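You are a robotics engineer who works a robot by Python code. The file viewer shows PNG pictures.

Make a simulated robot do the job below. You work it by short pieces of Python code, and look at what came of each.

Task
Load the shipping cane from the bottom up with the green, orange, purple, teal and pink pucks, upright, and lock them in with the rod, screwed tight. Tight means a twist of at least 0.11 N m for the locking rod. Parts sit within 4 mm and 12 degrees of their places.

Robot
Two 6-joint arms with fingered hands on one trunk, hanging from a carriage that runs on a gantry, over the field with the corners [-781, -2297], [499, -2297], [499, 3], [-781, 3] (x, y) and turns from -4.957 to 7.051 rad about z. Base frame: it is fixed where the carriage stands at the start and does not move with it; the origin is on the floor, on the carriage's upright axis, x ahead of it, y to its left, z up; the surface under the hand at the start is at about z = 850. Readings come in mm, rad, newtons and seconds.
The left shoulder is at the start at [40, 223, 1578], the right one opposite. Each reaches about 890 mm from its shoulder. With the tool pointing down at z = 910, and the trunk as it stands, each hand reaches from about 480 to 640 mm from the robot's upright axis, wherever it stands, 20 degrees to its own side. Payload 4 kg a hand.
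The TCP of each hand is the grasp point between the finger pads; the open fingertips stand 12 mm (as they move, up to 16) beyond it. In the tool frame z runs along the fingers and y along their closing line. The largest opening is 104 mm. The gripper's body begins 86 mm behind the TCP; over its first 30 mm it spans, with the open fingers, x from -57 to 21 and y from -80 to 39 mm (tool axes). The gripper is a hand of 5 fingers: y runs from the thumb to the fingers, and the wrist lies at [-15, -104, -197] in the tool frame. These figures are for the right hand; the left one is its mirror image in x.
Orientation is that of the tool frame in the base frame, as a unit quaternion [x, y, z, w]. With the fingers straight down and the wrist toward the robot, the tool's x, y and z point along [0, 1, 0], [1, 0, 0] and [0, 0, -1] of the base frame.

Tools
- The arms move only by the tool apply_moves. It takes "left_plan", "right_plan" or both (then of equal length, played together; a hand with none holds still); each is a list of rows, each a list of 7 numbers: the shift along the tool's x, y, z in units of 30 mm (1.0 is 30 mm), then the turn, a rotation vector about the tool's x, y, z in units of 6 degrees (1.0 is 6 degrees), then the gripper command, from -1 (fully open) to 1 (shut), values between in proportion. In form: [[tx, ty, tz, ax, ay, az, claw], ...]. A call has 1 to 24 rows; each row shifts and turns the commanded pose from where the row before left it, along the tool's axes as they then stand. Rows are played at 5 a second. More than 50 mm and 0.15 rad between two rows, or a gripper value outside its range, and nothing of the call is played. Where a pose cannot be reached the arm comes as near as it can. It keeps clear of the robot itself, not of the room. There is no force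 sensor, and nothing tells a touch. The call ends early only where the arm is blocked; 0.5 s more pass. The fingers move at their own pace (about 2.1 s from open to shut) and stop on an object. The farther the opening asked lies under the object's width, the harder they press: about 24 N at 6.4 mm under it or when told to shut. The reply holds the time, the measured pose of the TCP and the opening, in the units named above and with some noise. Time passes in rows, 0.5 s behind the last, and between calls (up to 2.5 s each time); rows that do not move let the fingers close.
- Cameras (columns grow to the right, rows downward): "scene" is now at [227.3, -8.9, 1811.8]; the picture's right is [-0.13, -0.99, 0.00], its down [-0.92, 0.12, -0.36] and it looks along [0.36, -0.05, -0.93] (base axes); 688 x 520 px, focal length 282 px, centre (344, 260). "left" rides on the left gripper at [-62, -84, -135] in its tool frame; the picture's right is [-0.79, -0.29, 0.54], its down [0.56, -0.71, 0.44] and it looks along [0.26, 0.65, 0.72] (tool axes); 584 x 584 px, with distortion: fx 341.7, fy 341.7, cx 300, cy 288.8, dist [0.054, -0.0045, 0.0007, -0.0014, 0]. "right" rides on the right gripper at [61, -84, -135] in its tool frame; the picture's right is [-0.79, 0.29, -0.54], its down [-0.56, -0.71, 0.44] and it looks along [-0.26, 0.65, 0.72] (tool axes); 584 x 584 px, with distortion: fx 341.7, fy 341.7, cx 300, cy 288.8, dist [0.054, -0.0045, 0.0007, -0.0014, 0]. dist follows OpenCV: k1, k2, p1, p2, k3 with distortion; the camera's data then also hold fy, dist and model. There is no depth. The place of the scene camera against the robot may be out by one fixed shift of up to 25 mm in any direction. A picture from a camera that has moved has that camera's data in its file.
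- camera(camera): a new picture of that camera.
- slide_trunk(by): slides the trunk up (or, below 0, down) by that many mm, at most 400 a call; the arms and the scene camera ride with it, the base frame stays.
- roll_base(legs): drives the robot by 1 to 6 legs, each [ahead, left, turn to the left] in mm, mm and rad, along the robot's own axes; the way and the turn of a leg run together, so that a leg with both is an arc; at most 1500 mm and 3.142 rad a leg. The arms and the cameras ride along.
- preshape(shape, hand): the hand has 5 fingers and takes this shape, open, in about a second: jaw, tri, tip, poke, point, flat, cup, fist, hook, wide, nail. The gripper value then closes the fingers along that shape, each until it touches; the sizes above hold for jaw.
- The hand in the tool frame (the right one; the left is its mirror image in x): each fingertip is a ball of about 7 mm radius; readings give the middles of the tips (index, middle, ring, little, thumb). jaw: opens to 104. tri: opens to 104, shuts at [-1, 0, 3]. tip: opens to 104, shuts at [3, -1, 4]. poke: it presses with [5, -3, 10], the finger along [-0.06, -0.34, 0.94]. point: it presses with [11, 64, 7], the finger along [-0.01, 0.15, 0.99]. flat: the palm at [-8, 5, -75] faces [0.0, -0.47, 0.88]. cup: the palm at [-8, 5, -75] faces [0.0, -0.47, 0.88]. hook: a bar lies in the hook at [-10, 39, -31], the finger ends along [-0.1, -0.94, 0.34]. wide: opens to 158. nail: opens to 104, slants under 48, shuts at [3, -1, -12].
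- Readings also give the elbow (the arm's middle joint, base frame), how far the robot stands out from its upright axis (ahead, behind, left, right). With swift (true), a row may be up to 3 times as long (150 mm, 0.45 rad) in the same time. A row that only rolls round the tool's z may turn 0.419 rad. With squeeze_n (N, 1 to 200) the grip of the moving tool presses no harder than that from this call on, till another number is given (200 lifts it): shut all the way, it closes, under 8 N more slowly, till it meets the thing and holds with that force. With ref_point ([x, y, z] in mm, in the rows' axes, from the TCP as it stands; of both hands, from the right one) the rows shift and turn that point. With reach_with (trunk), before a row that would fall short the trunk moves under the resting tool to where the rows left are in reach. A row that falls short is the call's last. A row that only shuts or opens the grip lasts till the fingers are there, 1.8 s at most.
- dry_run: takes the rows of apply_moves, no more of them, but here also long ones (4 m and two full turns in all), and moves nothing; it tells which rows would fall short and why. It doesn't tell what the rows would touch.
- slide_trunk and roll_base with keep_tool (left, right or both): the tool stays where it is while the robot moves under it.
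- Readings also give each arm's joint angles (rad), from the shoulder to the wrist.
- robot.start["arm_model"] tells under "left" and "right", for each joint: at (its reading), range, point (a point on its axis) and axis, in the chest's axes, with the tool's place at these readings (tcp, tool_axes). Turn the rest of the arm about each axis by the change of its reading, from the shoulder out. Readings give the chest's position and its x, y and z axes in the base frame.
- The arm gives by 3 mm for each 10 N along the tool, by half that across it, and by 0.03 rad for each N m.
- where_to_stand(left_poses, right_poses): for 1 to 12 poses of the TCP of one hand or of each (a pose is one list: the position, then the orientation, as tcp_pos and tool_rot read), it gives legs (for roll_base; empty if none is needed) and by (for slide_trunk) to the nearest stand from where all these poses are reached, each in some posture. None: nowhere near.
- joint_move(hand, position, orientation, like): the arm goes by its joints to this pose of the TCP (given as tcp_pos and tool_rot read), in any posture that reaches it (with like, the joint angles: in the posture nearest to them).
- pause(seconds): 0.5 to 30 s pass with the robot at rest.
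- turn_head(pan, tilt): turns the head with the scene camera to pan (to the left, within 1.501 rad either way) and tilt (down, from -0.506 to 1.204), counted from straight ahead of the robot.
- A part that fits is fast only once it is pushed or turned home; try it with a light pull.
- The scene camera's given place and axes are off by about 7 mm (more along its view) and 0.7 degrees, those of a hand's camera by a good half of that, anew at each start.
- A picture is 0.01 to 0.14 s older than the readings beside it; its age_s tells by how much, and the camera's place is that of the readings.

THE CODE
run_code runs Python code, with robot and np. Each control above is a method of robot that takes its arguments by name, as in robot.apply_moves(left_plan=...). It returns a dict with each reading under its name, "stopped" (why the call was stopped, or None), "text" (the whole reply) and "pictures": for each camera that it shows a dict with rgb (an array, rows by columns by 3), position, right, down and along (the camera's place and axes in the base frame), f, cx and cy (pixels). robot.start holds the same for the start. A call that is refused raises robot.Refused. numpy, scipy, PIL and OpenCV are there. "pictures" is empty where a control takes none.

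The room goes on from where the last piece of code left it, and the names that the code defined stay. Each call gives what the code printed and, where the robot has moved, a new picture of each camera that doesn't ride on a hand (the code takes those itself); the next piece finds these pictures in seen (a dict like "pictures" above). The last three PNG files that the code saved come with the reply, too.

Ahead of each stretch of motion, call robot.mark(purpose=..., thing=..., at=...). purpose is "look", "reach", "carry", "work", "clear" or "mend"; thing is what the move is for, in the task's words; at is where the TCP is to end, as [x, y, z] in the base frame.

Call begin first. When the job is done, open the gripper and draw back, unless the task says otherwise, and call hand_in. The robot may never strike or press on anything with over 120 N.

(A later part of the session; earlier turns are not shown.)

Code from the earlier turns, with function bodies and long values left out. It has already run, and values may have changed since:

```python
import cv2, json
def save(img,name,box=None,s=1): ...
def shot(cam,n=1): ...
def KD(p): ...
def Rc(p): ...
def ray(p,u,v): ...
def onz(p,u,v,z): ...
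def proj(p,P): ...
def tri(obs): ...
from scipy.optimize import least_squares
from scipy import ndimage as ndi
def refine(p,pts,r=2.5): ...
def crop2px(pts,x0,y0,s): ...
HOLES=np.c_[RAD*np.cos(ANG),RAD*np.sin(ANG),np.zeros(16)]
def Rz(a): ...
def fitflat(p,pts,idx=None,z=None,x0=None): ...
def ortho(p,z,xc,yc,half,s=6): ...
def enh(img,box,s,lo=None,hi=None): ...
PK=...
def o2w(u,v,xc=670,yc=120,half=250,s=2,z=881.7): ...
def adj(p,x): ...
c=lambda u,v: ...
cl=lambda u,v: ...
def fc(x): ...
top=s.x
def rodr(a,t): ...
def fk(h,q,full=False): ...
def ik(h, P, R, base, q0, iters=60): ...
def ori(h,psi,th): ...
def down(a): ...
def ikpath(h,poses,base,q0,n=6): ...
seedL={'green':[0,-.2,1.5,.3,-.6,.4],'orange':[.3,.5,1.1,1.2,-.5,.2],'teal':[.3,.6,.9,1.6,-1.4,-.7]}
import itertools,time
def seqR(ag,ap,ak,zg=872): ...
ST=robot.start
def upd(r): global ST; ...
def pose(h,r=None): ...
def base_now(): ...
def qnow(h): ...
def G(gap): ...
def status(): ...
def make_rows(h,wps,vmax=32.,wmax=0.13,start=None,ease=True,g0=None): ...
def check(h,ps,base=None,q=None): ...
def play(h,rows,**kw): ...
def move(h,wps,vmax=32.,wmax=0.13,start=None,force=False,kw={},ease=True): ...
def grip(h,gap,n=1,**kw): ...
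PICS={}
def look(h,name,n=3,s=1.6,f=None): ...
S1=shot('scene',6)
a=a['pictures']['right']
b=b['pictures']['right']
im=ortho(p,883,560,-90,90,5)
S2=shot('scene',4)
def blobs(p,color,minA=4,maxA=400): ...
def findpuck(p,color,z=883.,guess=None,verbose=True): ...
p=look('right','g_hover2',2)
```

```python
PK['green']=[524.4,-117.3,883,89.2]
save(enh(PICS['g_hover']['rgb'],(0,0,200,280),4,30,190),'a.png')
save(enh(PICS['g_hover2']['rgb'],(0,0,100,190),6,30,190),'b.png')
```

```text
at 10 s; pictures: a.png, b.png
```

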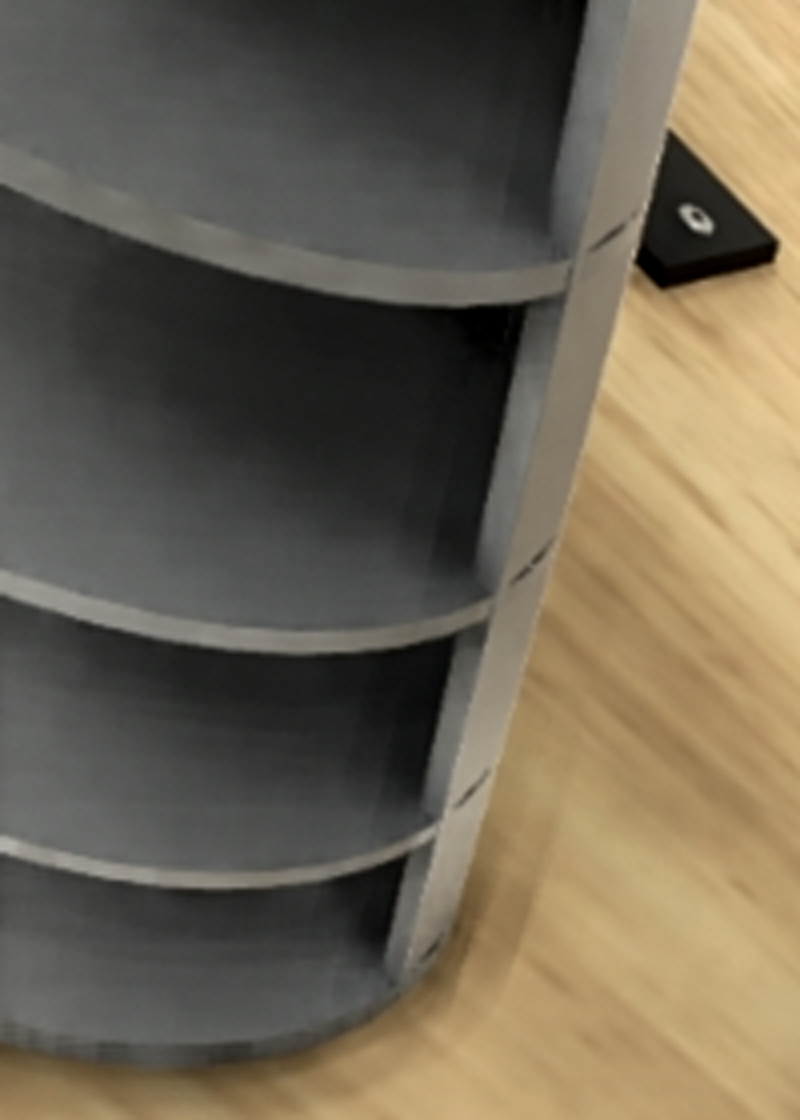

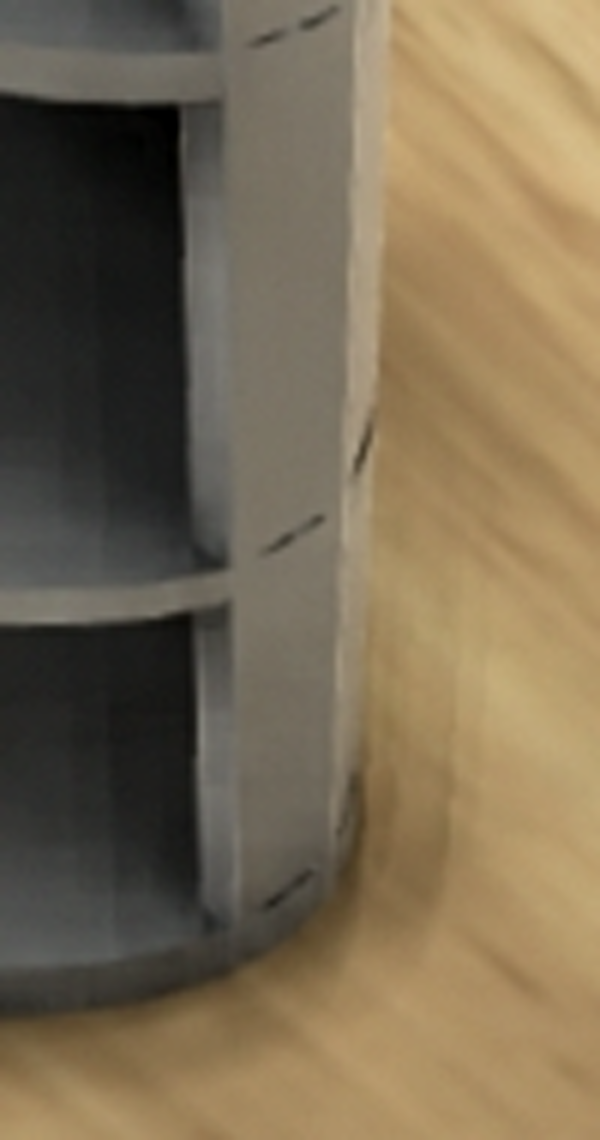

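```python
A=PICS['g_hover'];B=PICS['g_hover2']
ca=lambda u,v:crop2px([(u,v)],0,0,4)[0];cb=lambda u,v:crop2px([(u,v)],0,0,6)[0]
for nm,a,b in [('sh2 top outer',(494,597),(226,45)),('sh2 bot outer',(490,617),(226,97)),('sh1 top outer',(440,820),(233,566)),('sh1 bot',(437,834),(233,604)),('sh0 top',(406,980),(238,928)),('sh0 inner',(384,972),(203,918)),('sh1 inner',(421,806),(193,548))]:
    X,e=tri([(A,*ca(*a)),(B,*cb(*b))]);d=X[:2]-top[:2];print(nm,X,e,'r %.1f ang %.1f'%(np.linalg.norm(d),np.degrees(np.arctan2(d[1],d[0]))%360))
edges={'s3t':[(A,[(5,146),(100,193),(200,232),(300,257),(400,270),(500,271),(565,261)])],'s3b':[(A,[(5,186),(100,228),(200,263),(300,289),(400,304),(500,304),(565,294)])],
's2t':[(A,[(5,571),(100,603),(200,623),(300,632),(400,622),(490,597)])],'s2b':[(A,[(5,596),(100,626),(200,646),(300,654),(400,644),(487,618)])],
's1t':[(A,[(5,837),(100,862),(200,873),(300,868),(400,840)]),(B,[(5,592),(100,590),(200,573)])],'s1b':[(A,[(5,854),(100,879),(200,889),(300,883),(400,855)]),(B,[(5,626),(100,624),(200,610)])],
's0t':[(A,[(5,1024),(100,1043),(200,1045),(300,1029),(380,997)]),(B,[(5,967),(100,961),(200,940)])],'s0b':[(A,[(5,1045),(100,1064),(200,1066),(300,1050),(380,1016)]),(B,[(5,1017),(100,1008),(200,984)])]}
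keys=list(edges)
def fe(x):
    r=[]
    for i,k in enumerate(keys):
        for p,pts in edges[k]:
            for q in pts:
                uv=ca(*q) if p is A else cb(*q);r.append(np.linalg.norm(onz(p,*uv,x[3+i])[:2]-x[:2])-x[2])
    return r
s=least_squares(fe,[549,95,38.4,967,964,928,926,890,888,855,850]);print(s.x,np.std(s.fun))
```

```text
sh2 top outer [549.42  58.63 933.77] [array([ 0.6, -0.2]), array([-0.7,  0.2])] r 35.9 ang 270.8
sh2 bot outer [549.77  58.93 930.27] [array([ 0.2, -0.1]), array([-0.3,  0.1])] r 35.6 ang 271.4
sh1 top outer [550.07  59.41 893.64] [array([ 0.1, -0. ]), array([-0.2,  0.1])] r 35.2 ang 271.9
sh1 bot [550.75  59.99 889.39] [array([-0.2,  0.1]), array([ 0.2, -0. ])] r 34.6 ang 273.0
sh0 top [550.87  59.61 853.66] [array([-0.6,  0.3]), array([ 0.7, -0.2])] r 35.0 ang 273.2
sh0 inner [550.77  63.12 851.35] [array([-0.7,  0.3]), array([ 0.8, -0.2])] r 31.5 ang 273.4
sh1 inner [550.24  62.69 892.32] [array([-0.6,  0.3]), array([ 0.7, -0.1])] r 31.9 ang 272.4
[546.14  97.3   38.25 972.23 969.46 933.25 930.21 893.84 890.68 854.56
 848.63] 0.20517742572496472
at 10 s; pictures: none, as the robot has not moved
```

```python
CANE=np.array([546.5,96.5]);FRONT=162.2
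def handsph(h,gap):
    g=gap/2;S=[]
    def chain(pts,n=3):
        for a,b in zip(pts[:-1],pts[1:]):
            for t in np.arange(n)/n: S.append(np.array(a)*(1-t)+np.array(b)*t)
        S.append(np.array(pts[-1],float))
    for x in (10,-10): chain([(x,g+7,4,7.5),(x,g*.8+20,-17,8.5),(x,g*.55+33,-42,10),(x,40,-78,12)])
    chain([(0,-g-4,4,8),(2,-g*.9-13,-22,10),(4,-g*.6-22,-50,14),(3,-42,-90,21)])
    chain([(-26,-7,-55,7),(-29,12,-40,8.5),(-30,36,-38,10),(-29,36,-76,12)])
    chain([(-42,-9,-62,7),(-45,8,-47,8.5),(-48,30,-47,10),(-47,30,-80,11)])
    for x in (3,-18,-39): chain([(x,20,-88,18),(x*.8-3,-30,-116,20)])
    chain([(-15,-55,-132,32),(-15,-104,-197,36)])
    S.append(np.array([61,-84,-135,18.]))
    S=np.array(S)
    if h=='left': S[:,0]*=-1
    return S
def bodysph(h,q,gap,base):
    P,R,pts,axs=fk(h,q,True);S=handsph(h,gap);S=np.c_[S[:,:3]@R.T+P,S[:,3]];nh=len(S)
    e=pts[3]+axs[3]*((pts[4]-pts[3])@axs[3]);d=(e-pts[4]);d/=np.linalg.norm(d)
    ex=[[*(pts[4]+d*t),43] for t in (-8,15,40,68)]+[[*(e+(pts[3]-e)*t),38] for t in np.linspace(0.1,1,8)]+[[*(pts[3]+(pts[2]-pts[3])*t),55] for t in (0,.5,1)]
    S=np.r_[S,ex];S[:,:3]=S[:,:3]@Rz(base[2]).T+[base[0],base[1],base[3]];return S,nh
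def cyl(S,c,r,z0,z1):
    dr=np.linalg.norm(S[:,:2]-c,axis=1)-r;dz=np.maximum(z0-S[:,2],S[:,2]-z1)
    return np.where((dr>0)&(dz>0),np.hypot(dr,dz),np.maximum(dr,dz))-S[:,3]
def obst(skip=()):
    o={'cane':(CANE,38.5,849,1050),'handle':(np.array([575,88]),4,1050,1300),'hook':(np.array([593,82]),24,1255,1305),'rod':(np.array([748,189]),12,849,1077),'wheel':(np.array([635,-322]),72,849,915),'tray':(np.array([735,-168]),55,849,875),'table':(np.array([3455,0]),3000,0,849)}
    for k,v in PK.items():
        if v is not None: o[k]=(np.array(v[:2]),33.2,849,883)
    return {k:v for k,v in o.items() if k not in skip}
def clear(h,wps,skip=(),start=None,q=None,base=None,gap=88,vmax=16,wmax=.07,pr=True):
    base=base or base_now();q=qnow(h) if q is None else q
    rows,ps=make_rows(h,wps,vmax,wmax,start,g0=G(gap));res={};mm=9;bad=0;O=obst(skip)
    for i,((P,R),row) in enumerate(zip(ps,rows)):
        q,o,m=ik(h,P,R,base,q);mm=min(mm,m);bad+=not o
        S,nh=bodysph(h,q,52*(1-row[6]),base)
        for k,v in O.items():
            d=cyl(S,*v);j=d.argmin()
            if k not in res or d[j]<res[k][0]: res[k]=(round(float(d[j]),1),i,int(j))
    if pr: print('n',len(ps),'bad',bad,'margin %.2f'%mm,'q',q,{k:v for k,v in res.items() if v[0]<35})
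    return q,ps[-1],res,bad,mm
print(len(handsph('right',80)))
for rel,S1_ in [(140,(605,-170)),(145,(642,-67)),(150,(605,-170))]:
    q,e,*_=clear('right',[((540,-112,918),down(10)),((642,-67,918),down(10)),((642,-67,873),down(10))],skip=['purple'])
    q,e,*_=clear('right',[((642,-67,890),down(15),66),((*S1_,890),down(rel-5)),((*S1_,873),down(rel)),((*S1_,920),down(rel),88)],skip=['purple'],start=e,q=q)
for a in [0,10,25]:
    q2,e2,*_=clear('right',[((700,-80,935),down(75)),((774,7,920),down(a)),((774,7,873),down(a))],skip=['pink'],start=e,q=q)
    q2,e2,*_=clear('right',[((770,5,890),down(a+5),66),((670,-45,890),down(a+85)),((670,-45,873),down(a+90)),((670,-45,920),down(a+90),88)],skip=['pink','purple'],start=e2,q=q2)
```

```text
67
n 12 bad 0 margin 0.40 q [ 0.1   0.    1.42 -0.17 -0.9   0.3 ] {'table': (12.0, 11, 20), 'green': (18.5, 0, 20)}
n 37 bad 0 margin 0.05 q [ 0.45  0.38  1.12  0.89 -1.96 -2.08] {'table': (13.0, 33, 20), 'green': (7.6, 34, 1)}
n 12 bad 0 margin 0.40 q [ 0.1   0.    1.42 -0.17 -0.9   0.3 ] {'table': (12.0, 11, 20), 'green': (18.5, 0, 20)}
n 38 bad 3 margin 0.17 q [ 0.77  0.16  0.65  0.62 -1.84 -2.22] {'table': (20.5, 0, 20)}
n 12 bad 0 margin 0.40 q [ 0.1   0.    1.42 -0.17 -0.9   0.3 ] {'table': (12.0, 11, 20), 'green': (18.5, 0, 20)}
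n 39 bad 1 margin 0.00 q [ 0.5   0.33  1.05  0.78 -2.01 -2.26] {'tray': (33.3, 36, 20), 'table': (12.8, 35, 20), 'green': (8.4, 36, 11)}
n 42 bad 1 margin 0.00 q [ 0.7  -0.04  0.45 -0.51 -0.6   0.77] {'cane': (17.7, 41, 72), 'handle': (26.9, 40, 70), 'table': (12.0, 41, 20), 'green': (28.7, 0, 0), 'purple': (34.0, 6, 10)}
n 27 bad 0 margin 0.36 q [ 0.47  0.23  1.17  0.82 -1.45 -1.27] {'cane': (21.3, 0, 72), 'handle': (28.6, 0, 70), 'table': (13.0, 23, 20)}
n 39 bad 1 margin 0.00 q [ 0.67 -0.02  0.53 -0.29 -0.59  0.43] {'cane': (31.8, 38, 72), 'table': (12.0, 38, 20), 'green': (28.7, 0, 0), 'purple': (34.5, 6, 10)}
n 27 bad 0 margin 0.38 q [ 0.55  0.23  1.05  0.83 -1.53 -1.45] {'table': (13.0, 23, 20)}
n 36 bad 1 margin 0.00 q [ 0.69  0.02  0.57  0.06 -0.62 -0.08] {'table': (12.0, 35, 20), 'green': (28.7, 0, 0)}
n 27 bad 1 margin 0.37 q [ 0.68  0.2   0.82  0.79 -1.63 -1.74] {'tray': (33.3, 24, 21), 'table': (15.4, 23, 20)}
at 10 s; pictures: none, as the robot has not moved
```

```python
PKs=dict(PK);PK['purple']=[615,-175,883,101];PK['pink']=[668,-48,883,144]
def chk(h,P,R,base,seed,skip,gap=88):
    q,o,m=ik(h,P,R,base,seed);S,nh=bodysph(h,q,gap,base);res={}
    for k,v in obst(skip).items():
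        d=cyl(S,*v);res[k]=(round(float(d.min()),1),int(d.argmin()))
    return o,round(m,2),q,{k:v for k,v in res.items() if v[0]<35}
f=np.array([np.cos(np.radians(FRONT)),np.sin(np.radians(FRONT))])
for LB in [(0,-70,-.5,1390),(10,-100,-.42,1390)]:
  print(LB)
  gone=[]
  for i,k in enumerate(['green','orange','purple','teal','pink']):
    gone.append(k);v=PK[k]
    sd={'green':[0,-.2,1.5,.3,-.6,.4],'orange':seedL['orange'],'purple':[0,-.2,1.5,.1,-.6,.6],'teal':seedL['teal'],'pink':[0,-.1,1.2,-1.2,-.5,2.]}[k]
    print(k,chk('left',(v[0],v[1],870),ori('left',v[3]-180,43),LB,sd,gone))
    for off in (85,0):
        print('   ins',off,chk('left',(*(CANE+f*off),870+7+39.2*i),ori('left',FRONT-180,43),LB,[-.1,-.2,1.4,-1.3,-.7,2.3],gone+(['cane'] if off==0 else []),66))
PK=PKs
```

```text
(0, -70, -0.5, 1390)
green (np.True_, np.float64(0.45), array([-0.18,  0.05,  1.75,  0.45, -0.64,  0.58]), {'table': (3.5, 10), 'purple': (21.0, 0)})
   ins 85 (np.True_, np.float64(0.36), array([-0.55,  0.03,  1.78, -1.07, -0.91,  2.64]), {'table': (10.5, 10)})
   ins 0 (np.True_, np.float64(0.46), array([-0.31,  0.06,  1.64, -0.98, -0.95,  2.53]), {'table': (10.5, 10)})
orange (np.True_, np.float64(0.94), array([-0.13,  0.9 ,  1.11,  1.92, -0.33, -0.01]), {'table': (3.5, 10)})
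   ins 85 (np.True_, np.float64(0.42), array([-0.58,  0.02,  1.93, -1.01, -0.97,  2.5 ]), {})
   ins 0 (np.True_, np.float64(0.46), array([-0.33,  0.06,  1.78, -0.91, -1.03,  2.4 ]), {})
purple (np.True_, np.float64(0.33), array([ 0.1 , -0.07,  1.4 ,  0.04, -0.51,  0.92]), {'tray': (5.6, 1), 'table': (3.5, 10), 'pink': (9.2, 49)})
   ins 85 (np.True_, np.float64(0.41), array([-0.59,  0.01,  2.07, -0.95, -1.04,  2.37]), {})
   ins 0 (np.True_, np.float64(0.46), array([-0.33,  0.06,  1.91, -0.86, -1.12,  2.29]), {})
teal (np.True_, np.float64(0.68), array([-0.01,  0.92,  0.85,  2.1 , -1.33, -0.85]), {'table': (3.5, 10)})
   ins 85 (np.True_, np.float64(0.32), array([-0.58, -0.01,  2.2 , -0.9 , -1.12,  2.24]), {})
   ins 0 (np.True_, np.float64(0.46), array([-0.31,  0.05,  2.03, -0.81, -1.21,  2.17]), {})
pink (np.True_, np.float64(0.4), array([ 0.1 , -0.01,  1.22, -0.97, -0.69,  2.31]), {'table': (3.5, 10)})
   ins 85 (np.True_, np.float64(0.19), array([-0.55, -0.03,  2.32, -0.86, -1.2 ,  2.11]), {})
   ins 0 (np.True_, np.float64(0.37), array([-0.27,  0.05,  2.14, -0.78, -1.31,  2.06]), {'handle': (34.3, 0)})
(10, -100, -0.42, 1390)
green (np.True_, np.float64(0.45), array([-0.18,  0.05,  1.77,  0.53, -0.68,  0.48]), {'table': (3.5, 10), 'purple': (21.0, 0)})
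   ins 85 (np.True_, np.float64(0.4), array([-0.56,  0.06,  1.78, -1.05, -0.85,  2.6 ]), {'table': (10.5, 10)})
   ins 0 (np.True_, np.float64(0.46), array([-0.32,  0.06,  1.64, -0.97, -0.89,  2.48]), {'table': (10.5, 10)})
orange (np.True_, np.float64(0.98), array([ 0.01,  0.85,  1.02,  1.88, -0.46, -0.09]), {'table': (3.5, 10)})
   ins 85 (np.True_, np.float64(0.45), array([-0.58,  0.05,  1.93, -0.97, -0.91,  2.46]), {})
   ins 0 (np.True_, np.float64(0.46), array([-0.33,  0.06,  1.78, -0.89, -0.97,  2.35]), {})
purple (np.True_, np.float64(0.31), array([ 0.09, -0.09,  1.44,  0.14, -0.55,  0.78]), {'tray': (5.7, 1), 'table': (3.5, 10), 'pink': (9.3, 49)})
   ins 85 (np.True_, np.float64(0.44), array([-0.59,  0.04,  2.07, -0.9 , -0.99,  2.33]), {})
   ins 0 (np.True_, np.float64(0.46), array([-0.33,  0.06,  1.92, -0.83, -1.06,  2.23]), {})
teal (np.True_, np.float64(0.55), array([ 0.19,  0.86,  0.7 ,  1.92, -1.46, -0.9 ]), {'table': (3.5, 10)})
   ins 85 (np.True_, np.float64(0.31), array([-0.59,  0.03,  2.2 , -0.85, -1.07,  2.2 ]), {})
   ins 0 (np.True_, np.float64(0.45), array([-0.31,  0.05,  2.04, -0.78, -1.15,  2.11]), {})
pink (np.True_, np.float64(0.37), array([ 0.09, -0.03,  1.23, -0.96, -0.64,  2.24]), {'table': (3.5, 10)})
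   ins 85 (np.True_, np.float64(0.19), array([-0.56,  0.01,  2.33, -0.8 , -1.17,  2.07]), {})
   ins 0 (np.True_, np.float64(0.36), array([-0.27,  0.05,  2.15, -0.74, -1.26,  2.  ]), {'handle': (34.3, 0)})
at 10 s; pictures: none, as the robot has not moved
```

```python
print(findpuck(PICS['g_hover2'],'purple',guess=-19)[0])
robot.mark(purpose='reach',thing='purple puck',at=[642,-67,873])
move('right',[((560,-102,916),down(11)),((642,-67,906),down(13),88)])
p=look('right','p_hover',2);r=findpuck(p,'purple',guess=-19)
```

```text
purple n 15 fixed z [641.89 -65.95 883.   -19.42] rms 0.15 free z [642.73 -65.93 882.35 -19.41] rms 0.12
[641.89 -65.95 883.   -19.42]
right 6 rows; at [640.3 -66.4 905. ] err [-1.7  0.6 -1. ] rot err deg [ 0.03  0.41 -0.18] gap 87.0 margin 0.41
purple n 12 fixed z [643.15 -67.35 883.   -19.1 ] rms 0.20 free z [642.66 -67.14 883.86 -19.11] rms 0.08
at 12 s; pictures: scene, r.png
```

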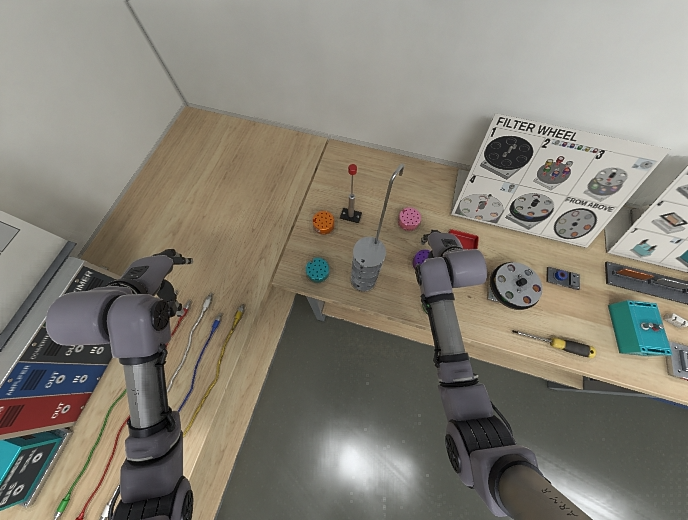

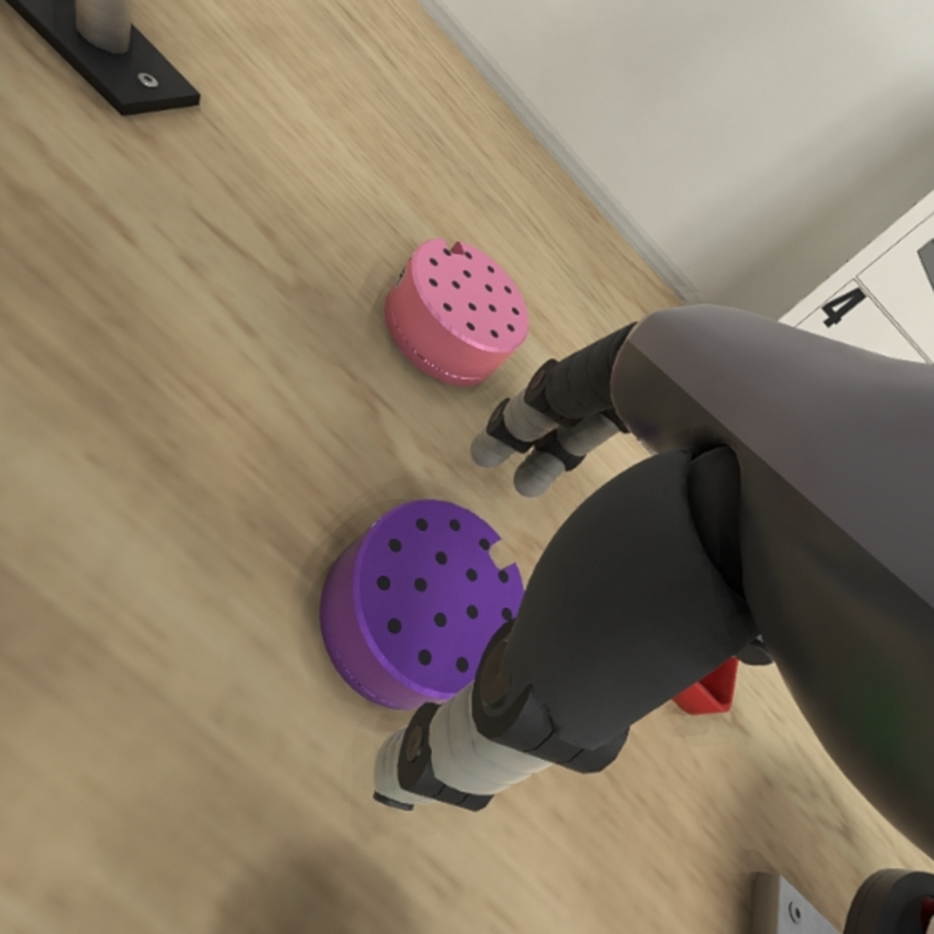

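```python
move('right',[((642.5,-67,872),down(13),84)],vmax=20)
grip('right',54)
p=look('right','p_grip',2);r=findpuck(p,'purple',guess=-19);print(pose('right')[0])
```

```text
right 3 rows; at [643.3 -67.2 872.6] err [ 0.8 -0.2  0.6] rot err deg [ 0.   -0.   -0.18] gap 83.4 margin 0.42
right gap 55.8 [[9.0, 37.1, 4.0], [-9.6, 36.9, 4.2], [-26.4, -6.8, -60.1], [-41.7, -9.5, -66.0], [-0.8, -36.2, 3.0]]
purple n 10 fixed z [642.5  -68.17 883.   -17.99] rms 0.13 free z [642.38 -68.12 883.17 -18.  ] rms 0.12
[643.4 -66.7 872.8]
at 15 s; pictures: scene, r.png
```

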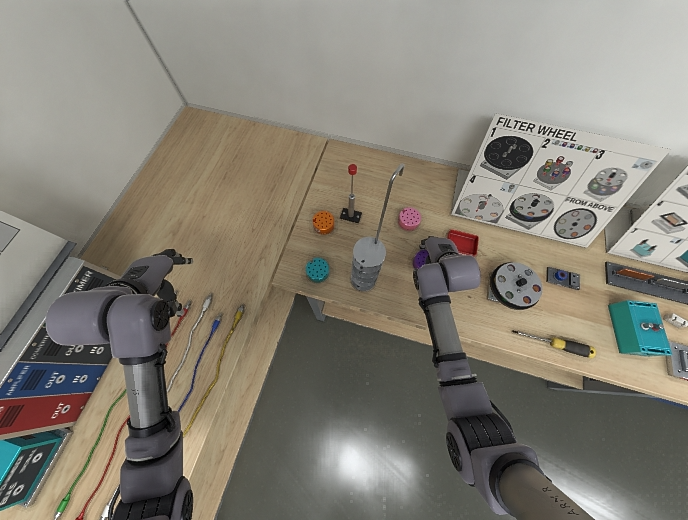

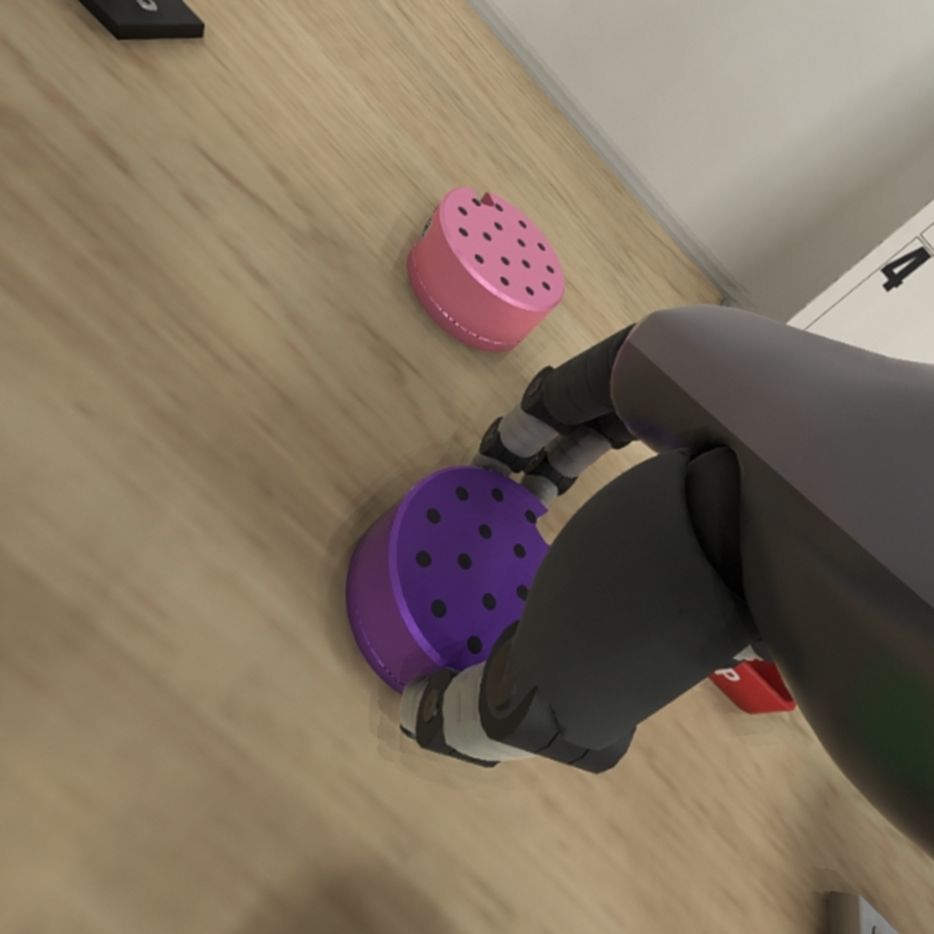

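```python
grip('right',44)
p=look('right','p_grip',2,s=None);r=findpuck(p,'purple',guess=-19);print(pose('right')[0])
P,R=pose('right');T=np.array(ST['right_fingertips'])@R.T+P
im=p['rgb'].copy();im=cv2.resize(im[240:520,200:420],None,fx=4,fy=4,interpolation=cv2.INTER_CUBIC)
for uv in proj(p,T): cv2.circle(im,tuple(((uv-[200,240]+.5)*4).astype(int)),4,(255,255,0),-1)
t=np.linspace(0,6.283,100)
for z in (883,850):
  for uv in proj(p,np.c_[r[0][0]+33*np.cos(t),r[0][1]+33*np.sin(t),np.full(100,z)]): cv2.circle(im,tuple(((uv-[200,240]+.5)*4).astype(int)),1,(0,255,0),-1)
save(im,'a.png')
```

```text
right gap 55.6 [[9.0, 37.1, 4.0], [-9.6, 36.9, 4.2], [-27.8, -5.8, -64.7], [-43.3, -7.6, -71.1], [0.6, -37.1, 2.7]]
purple n 10 fixed z [642.5  -68.22 883.   -18.11] rms 0.13 free z [642.38 -68.18 883.16 -18.12] rms 0.12
[643.3 -66.9 872.8]
at 15 s; pictures: scene, a.png
```

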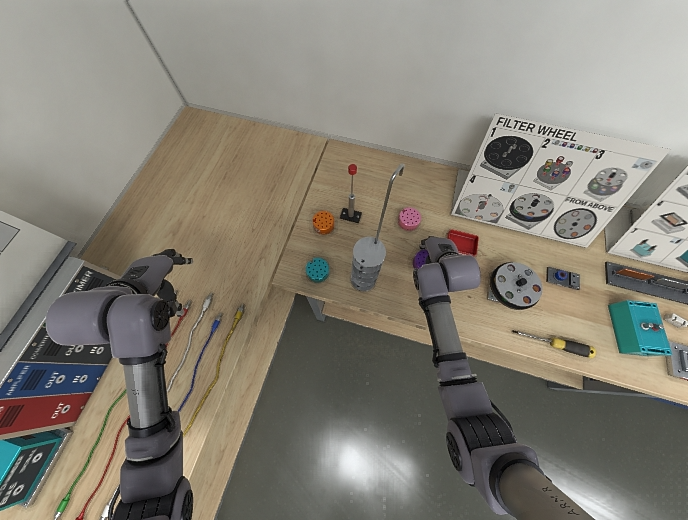

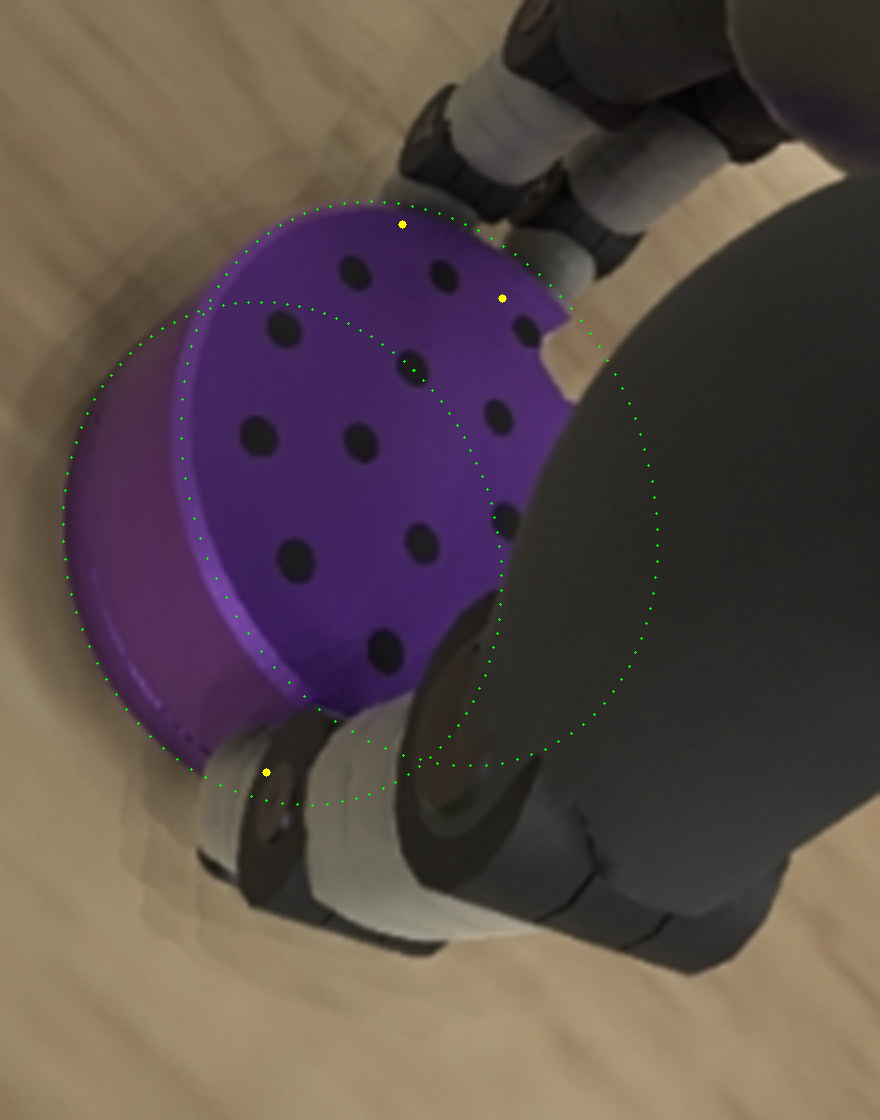

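```python
robot.mark(purpose='carry',thing='purple puck',at=[612,-182,873])
w=[((641,-72,890),down(20)),((616,-165,892),down(110)),((612,-182,884),down(131)),((612,-182,872.8),down(132))]
q,e,*_=clear('right',w,skip=['purple'],gap=60)
move('right',w,vmax=25,wmax=.135)
p=look('right','p_set',2);r=findpuck(p,'purple',guess=101)
```

```text
n 32 bad 0 margin 0.21 q [ 0.5   0.38  0.87  0.88 -1.77 -2.13] {'wheel': (22.4, 31, 26), 'table': (11.8, 31, 20), 'green': (22.8, 31, 3)}
right 17 rows; at [ 611.1 -184.6  872.5] err [-0.9 -2.6 -0.3] rot err deg [-0.24 -0.34 -0.06] gap 53.9 margin 0.21
purple n 10 fixed z [ 611.22 -184.82  883.    100.15] rms 0.45 free z [ 611.39 -185.98  884.58  100.09] rms 0.12
at 19 s; pictures: scene, r.png
```

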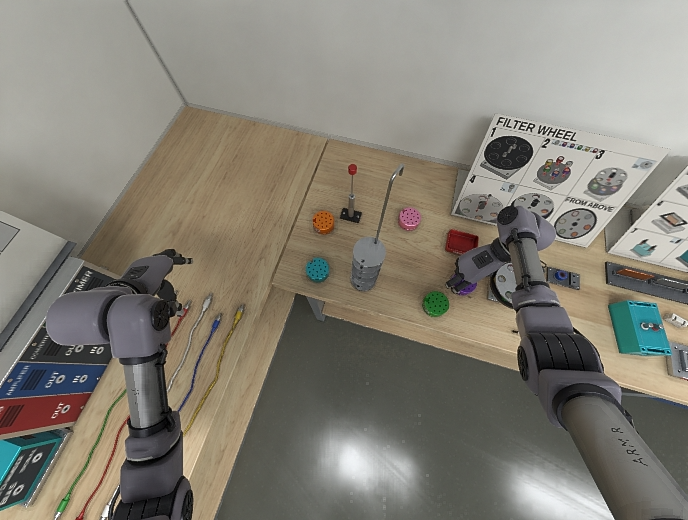

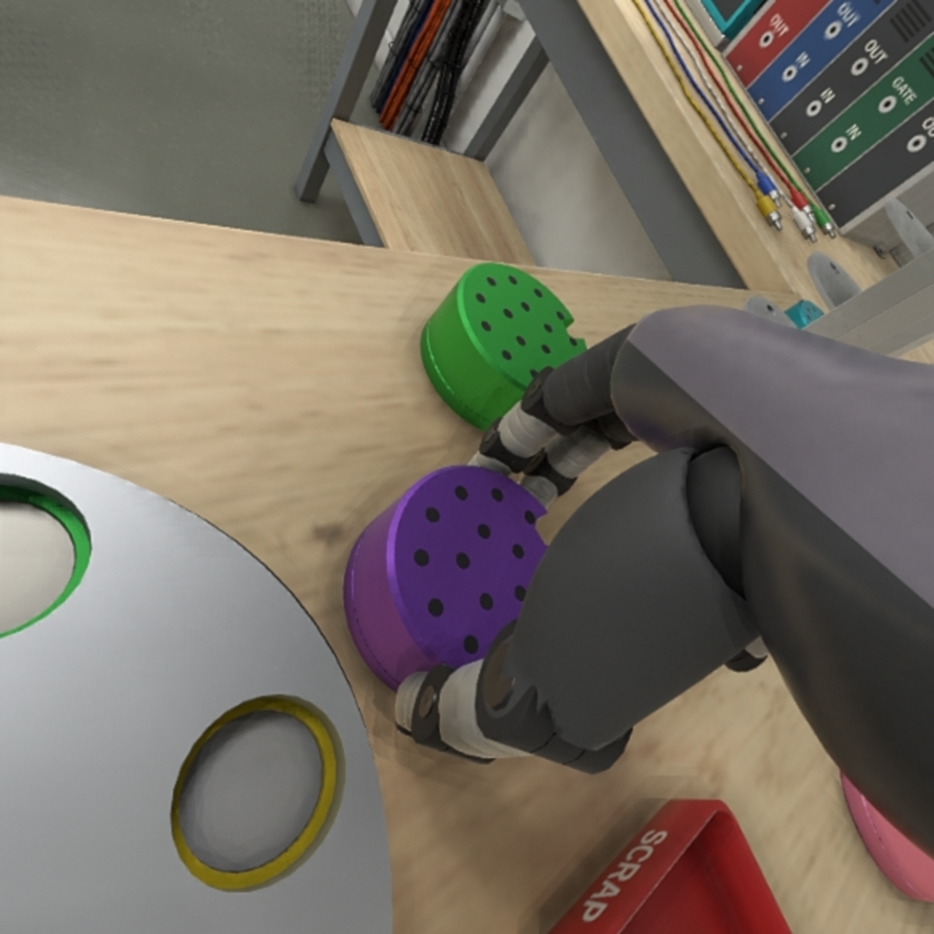

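```python
robot.mark(purpose='clear',thing='purple puck',at=[612,-182,912])
grip('right',84)
p=look('right','p_rel',2,s=None);r=findpuck(p,'purple',guess=101);PK['purple']=list(r[0]);findpuck(p,'green',guess=89)
P,R=pose('right')
robot.mark(purpose='reach',thing='pink puck',at=[773,7,873])
w=[((P[0],P[1],912),R),((670,-120,925),down(90)),((765,-2,915),down(26)),((773,7,906),down(22),88)]
q,e,*_=clear('right',w,skip=[],gap=84)
move('right',w)
p=look('right','k_hover',2);r=findpuck(p,'pink',guess=59)
```

```text
right gap 84.1 [[9.7, 48.5, 4.5], [-10.1, 51.2, 4.1], [-25.7, -7.3, -56.5], [-41.5, -9.1, -62.0], [0.7, -50.8, 2.7]]
purple n 10 fixed z [ 612.98 -186.21  883.    100.24] rms 0.29 free z [ 612.88 -185.5   882.02  100.28] rms 0.10
green n 12 fixed z [ 528.95 -121.31  883.     89.03] rms 0.29 free z [ 527.71 -119.25  881.39   89.01] rms 0.09
n 31 bad 0 margin 0.14 q [ 0.61  0.01  0.81 -0.   -0.77  0.02] {'wheel': (16.0, 0, 24), 'table': (21.5, 0, 0), 'green': (16.9, 0, 2), 'purple': (2.3, 0, 20), 'pink': (17.0, 30, 20)}
right 17 rows; at [773.5   7.4 908.2] err [0.5 0.4 2.2] rot err deg [0.03 0.25 0.02] gap 86.6 margin 0.15
pink n 14 fixed z [773.2    4.32 883.    59.6 ] rms 0.22 free z [772.7    4.45 883.85  59.6 ] rms 0.11
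at 25 s; pictures: scene, r.png
```

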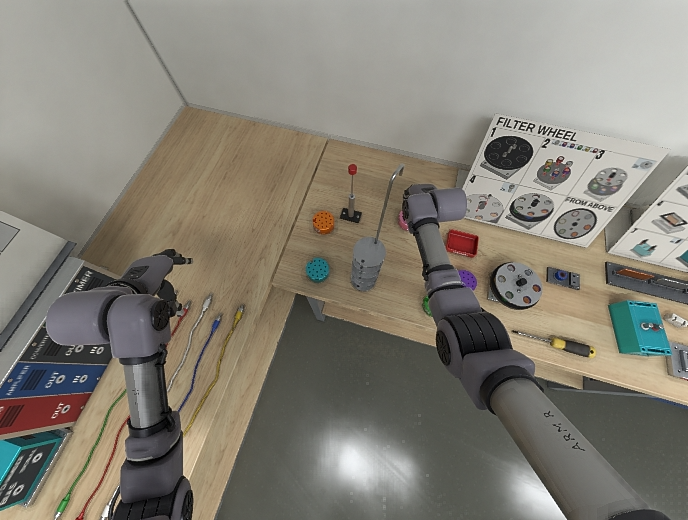

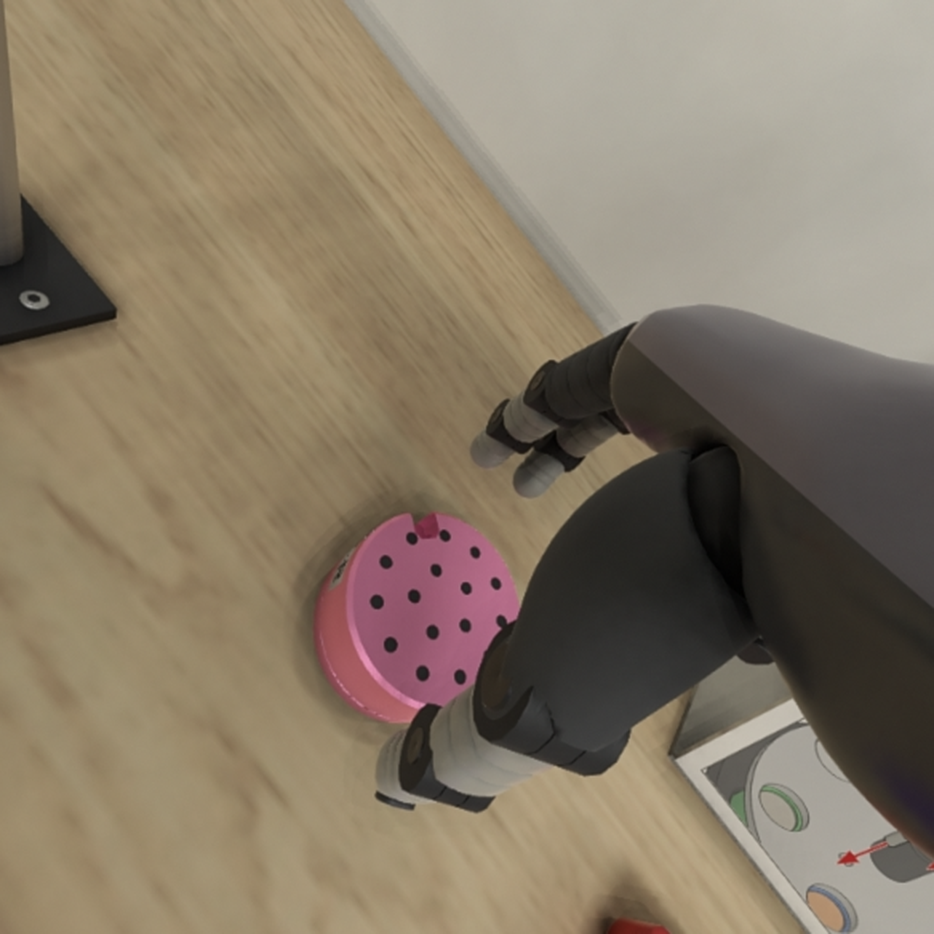

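```python
move('right',[((773,5,872.5),down(22),84)],vmax=20)
grip('right',44)
p=look('right','k_grip',2,s=None);r=findpuck(p,'pink',guess=59)
assert 52<ST['right_finger_gap']<66
robot.mark(purpose='carry',thing='pink puck',at=[670,-42,873])
z0=pose('right')[0][2]
w=[((768,2,890),down(28)),((685,-36,892),down(92)),((670,-42,884),down(106)),((670,-42,z0-0.5),down(107))]
q,e,res,bad,mm=clear('right',w,skip=['pink'],gap=60)
assert bad==0
move('right',w,vmax=25,wmax=.135)
p=look('right','k_set',3);r=findpuck(p,'pink',guess=144)
```

```text
right 3 rows; at [773.9   3.7 870. ] err [ 0.9 -1.3 -2.5] rot err deg [-0.03  0.16  0.17] gap 83.4 margin 0.41
right gap 56.3 [[8.6, 38.0, 4.1], [-9.6, 37.5, 3.9], [-26.3, -7.0, -60.7], [-41.8, -9.3, -66.5], [-1.2, -37.0, 3.2]]
pink n 11 fixed z [771.95   5.65 883.    60.18] rms 0.13 free z [772.09   5.62 882.82  60.19] rms 0.12
n 23 bad 0 margin 0.42 q [ 0.74  0.19  0.55  0.8  -1.39 -1.78] {'table': (8.3, 22, 20)}
right 13 rows; at [670.4 -42.6 870. ] err [ 0.4 -0.6  0.7] rot err deg [ 0.16 -0.32 -0.32] gap 55.4 margin 0.43
pink n 11 fixed z [671.01 -40.82 883.   144.79] rms 0.38 free z [670.73 -41.79 884.28 144.74] rms 0.08
at 30 s; pictures: scene, r.png
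```

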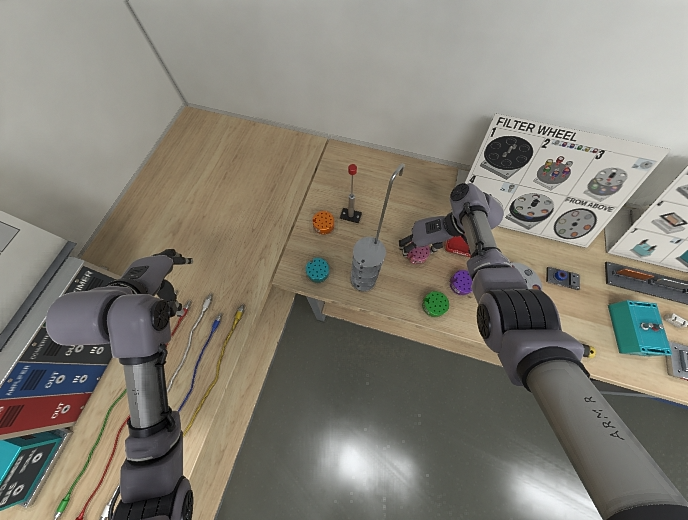

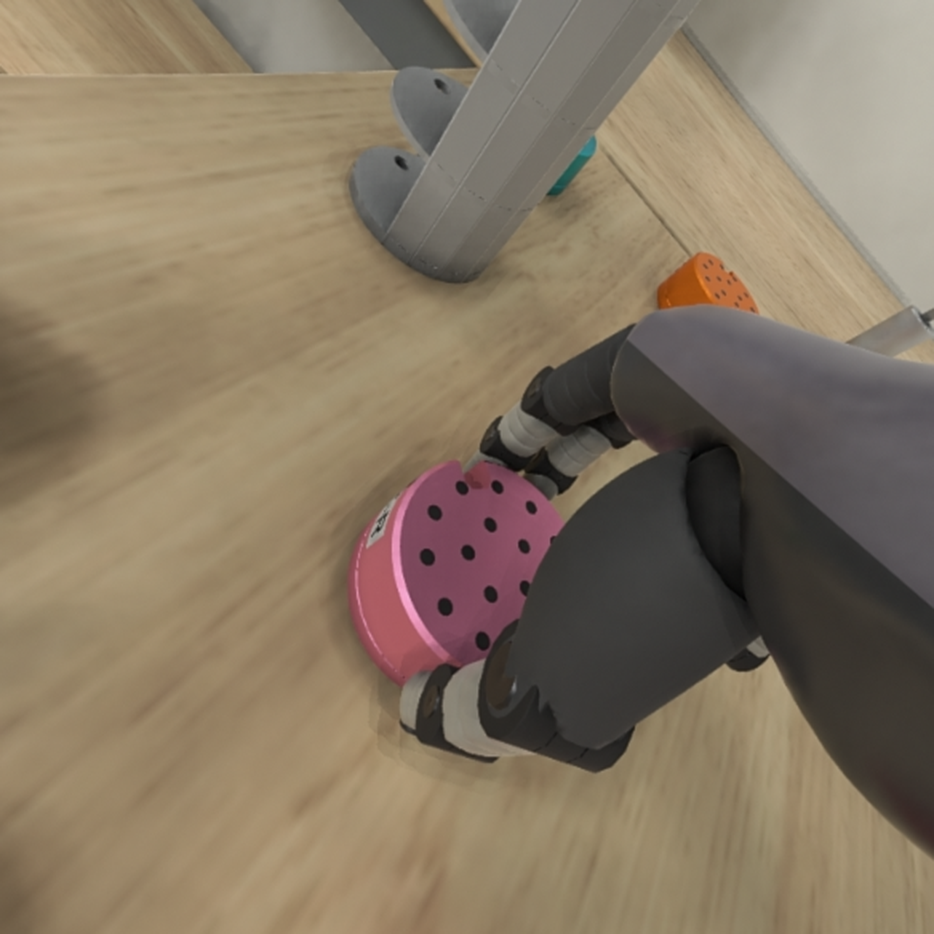

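```python
play('right',[[0,0,1.4/30,0,0,0,G(44)],[0,0,0,0,0,0,G(84)]])
p=look('right','k_rel',3,s=None);r=findpuck(p,'pink',guess=144);PK['pink']=list(r[0]);print(ST['right_finger_gap'])
LB=(5,-90,-0.45,1390)
b0=np.array(base_now());q=qnow('left');P,R=pose('left')
for t in np.linspace(0,1,6):
    b=b0+(np.array([*LB[:3],b0[3]])-b0)*t;q,o,m=ik('left',P,R,b,q);print(b,q,o,round(m,2))
P,R=pose('right')
w=[((P[0],P[1],912),R),((620,-70,980),down(80)),((530,-80,1060),down(40),104)]
q,e,res,bad,mm=clear('right',w,gap=84)
```

```text
pink n 10 fixed z [669.79 -41.46 883.   144.76] rms 0.13 free z [669.71 -41.72 883.33 144.75] rms 0.09
84.9
[  49.8    -0.1     0.41 1443.2 ] [ 0.03  0.19  2.09  0.16 -1.46  0.1 ] True 0.42
[  40.84  -18.08    0.23 1443.2 ] [-0.23  0.65  2.17  0.33 -1.26  0.54] True 0.34
[  31.88  -36.06    0.06 1443.2 ] [-0.8   1.38  2.19  0.29 -0.72  1.38] False 0.33
[  22.92  -54.04   -0.11 1443.2 ] [-1.15  1.49  2.32  0.28 -0.34  1.38] False 0.0
[  13.96  -72.02   -0.28 1443.2 ] [-1.15  1.37  1.92 -0.57 -0.67  2.5 ] False 0.0
[   5.    -90.     -0.45 1443.2 ] [-1.15  1.47  2.44 -1.31 -1.61  3.  ] False 0.0
n 21 bad 0 margin 0.20 q [-0.09  0.15  2.31  0.28 -1.57 -0.14] {'tray': (32.5, 0, 21), 'table': (15.5, 0, 20), 'pink': (5.2, 0, 20)}
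at 32 s; pictures: scene
```

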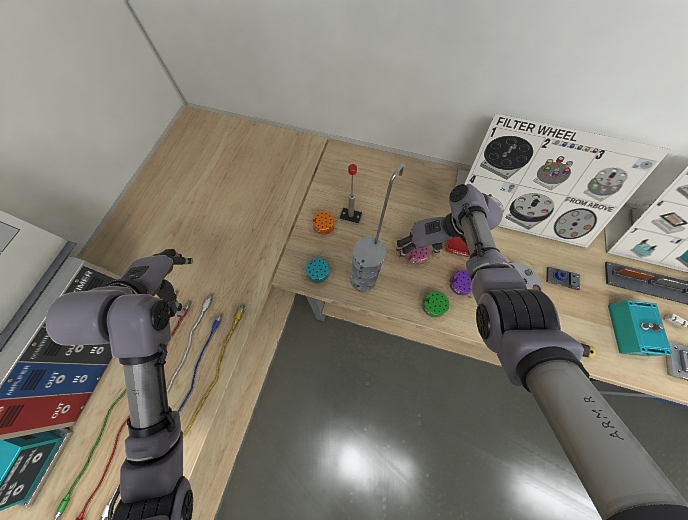

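```python
for P,R in [((400,290,1000),ori('left',-80,55)),((400,250,990),ori('left',-85,50)),((420,220,980),ori('left',-88,48)),((420,180,980),ori('left',-88,45)),((440,260,980),ori('left',-85,50))]:
    q,e,res,bad,mm=clear('left',[(P,R)],gap=104);o_=[]
    for t in np.linspace(0,1,9):
        b=b0+(np.array([*LB[:3],b0[3]])-b0)*t;q,o,m=ik('left',P,R,b,q);o_.append(round(m,2) if o else -1)
    q,o,m=ik('left',P,R,LB,q);print(P,np.array(o_),q,o,round(m,2),fk('left',q,True)[2][2]@Rz(LB[2]).T+[LB[0],LB[1],LB[3]])
```

```text
n 13 bad 0 margin 0.41 q [-0.05  0.    2.01  0.64 -1.37  0.05] {}
(400, 290, 1000) [ 0.41  0.45  0.41  0.39  0.4  -1.   -1.   -1.   -1.  ] [-1.    1.49  2.38  1.68  1.04  0.21] False 0.13 [ 280.64  405.4  1349.39]
n 16 bad 0 margin 0.35 q [-0.06 -0.05  1.97  0.71 -1.4  -0.03] {}
(400, 250, 990) [ 0.35  0.49  0.45  0.42  0.41  0.36 -1.   -1.   -1.  ] [-1.15  1.74  2.35  1.72  1.12  0.32] False 0.0 [ 345.4   369.65 1386.54]
n 18 bad 0 margin 0.26 q [-0.01 -0.14  1.88  0.69 -1.42 -0.1 ] {}
(420, 220, 980) [ 0.26  0.43  0.53  0.49  0.47  0.46  0.31 -1.   -1.  ] [-0.96  1.35  2.24  1.64  0.51  0.33] False 0.19 [ 243.7   415.13 1321.79]
n 21 bad 0 margin 0.16 q [-0.05 -0.24  1.88  0.64 -1.42 -0.12] {}
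(420, 180, 980) [ 0.16  0.32  0.49  0.48  0.45  0.43  0.41 -1.   -1.  ] [-1.01  1.49  2.31  1.67  0.74  0.33] False 0.14 [ 281.57  405.09 1350.25]
n 16 bad 0 margin 0.34 q [ 0.05 -0.06  1.81  0.71 -1.37 -0.05] {}
(440, 260, 980) [ 0.34  0.51  0.59  0.56  0.53  0.53  0.29 -1.   -1.  ] [-0.98  1.46  2.23  1.64  0.7   0.38] False 0.18 [ 272.8   407.97 1342.99]
at 32 s; pictures: none, as the robot has not moved
```

```python
TH=43.
def OL(psi,th=None): return ori('left',psi,TH if th is None else th)
HI=FRONT-180
def pre(i,off=85,dz=0): return (np.r_[CANE+f*off,870+7+39.2*i+dz],OL(HI))
def pk(k,z=870): v=PK[k];return (np.array([v[0],v[1],z]),OL(v[3]-180))
def route(k,i):
    if k=='green': mid=[((425,60,max(950,0)),OL(-55)),((480,-85,925),OL(-85))]
    if k=='orange': mid=[((470,215,945),OL(-30)),((600,300,945),OL(-58))]
    if k=='purple': mid=[((440,30,955),OL(-35)),((540,-125,945),OL(-70))]
    if k=='teal': mid=[((455,200,990),OL(-55)),((500,245,950),OL(-110))]
    if k=='pink': mid=[((450,20,1020),OL(-25)),((570,-45,960),OL(-32))]
    return mid
Wp=((420,200,990),OL(-50,50))
def evalstand(LB,pr=False):
    q=np.array([-.4,.6,2.,.2,-.6,1.2]);q,o,m=ik('left',*Wp,LB,q);cur=Wp;out=[m if o else -1];dqs=[]
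    for i,k in enumerate(['green','orange','purple','teal','pink']):
        w=route(k,i)+[pk(k,910),pk(k),pk(k,905)]+route(k,i)[::-1]+[pre(i),pre(i,0),pre(i)]
        rows,ps=make_rows('left',w,32,.13,start=cur);bad,mm,dq,q=check('left',ps,LB,q);cur=w[-1];out.append(mm if not bad else -len(bad));dqs.append(dq)
    return np.array(out),np.array(dqs)
t0=time.time();res=[]
for b in itertools.product([-40,0],[-40,-100,-160],[-.2,-.32,-.44],[1380,1420]):
    o,d=evalstand(b);res.append((o.min(),b,o,d))
res.sort(key=lambda t:-t[0])
for r in res[:10]:print(r[1:])
print(time.time()-t0)
```

```text
((-40, -160, -0.2, 1420), array([ 0.38,  0.44, -6.  ,  0.21, -7.  ,  0.06]), array([0.29, 0.63, 0.21, 0.49, 0.33]))
((0, -100, -0.2, 1420), array([ 0.38,  0.23, -1.  , -8.  , -8.  ,  0.13]), array([0.38, 0.49, 0.27, 0.85, 0.22]))
((-40, -100, -0.2, 1420), array([  0.42,   0.27,  -5.  ,   0.02,  -5.  , -10.  ]), array([0.35, 0.77, 0.22, 0.79, 0.34]))
((-40, -100, -0.2, 1380), array([  0.31,   0.25,  -2.  ,  -7.  ,  -3.  , -13.  ]), array([0.28, 0.42, 0.21, 0.9 , 0.22]))
((-40, -40, -0.32, 1380), array([  0.23,   0.16,   0.21, -12.  ,  -5.  , -14.  ]), array([0.3 , 0.44, 0.19, 0.96, 0.19]))
((-40, -40, -0.2, 1380), array([  0.24,   0.04,   0.11, -19.  ,  -2.  , -21.  ]), array([0.37, 0.31, 0.22, 0.43, 0.24]))
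((-40, -40, -0.44, 1420), array([  0.27,   0.3 ,  -2.  ,   0.08, -21.  ,  -7.  ]), array([0.28, 0.43, 0.18, 0.42, 0.22]))
((0, -40, -0.32, 1380), array([  0.18,   0.08,   0.15, -17.  , -21.  , -19.  ]), array([0.36, 0.5 , 0.25, 0.65, 0.17]))
((0, -100, -0.2, 1380), array([  0.28,   0.2 ,   0.23, -15.  , -21.  , -16.  ]), array([0.33, 0.48, 0.25, 0.72, 0.19]))
((0, -40, -0.44, 1420), array([  0.15,   0.22,  -7.  ,  -2.  , -22.  , -11.  ]), array([0.34, 1.45, 0.22, 0.5 , 0.19]))
111.11465287208557
at 32 s; pictures: none, as the robot has not moved
```

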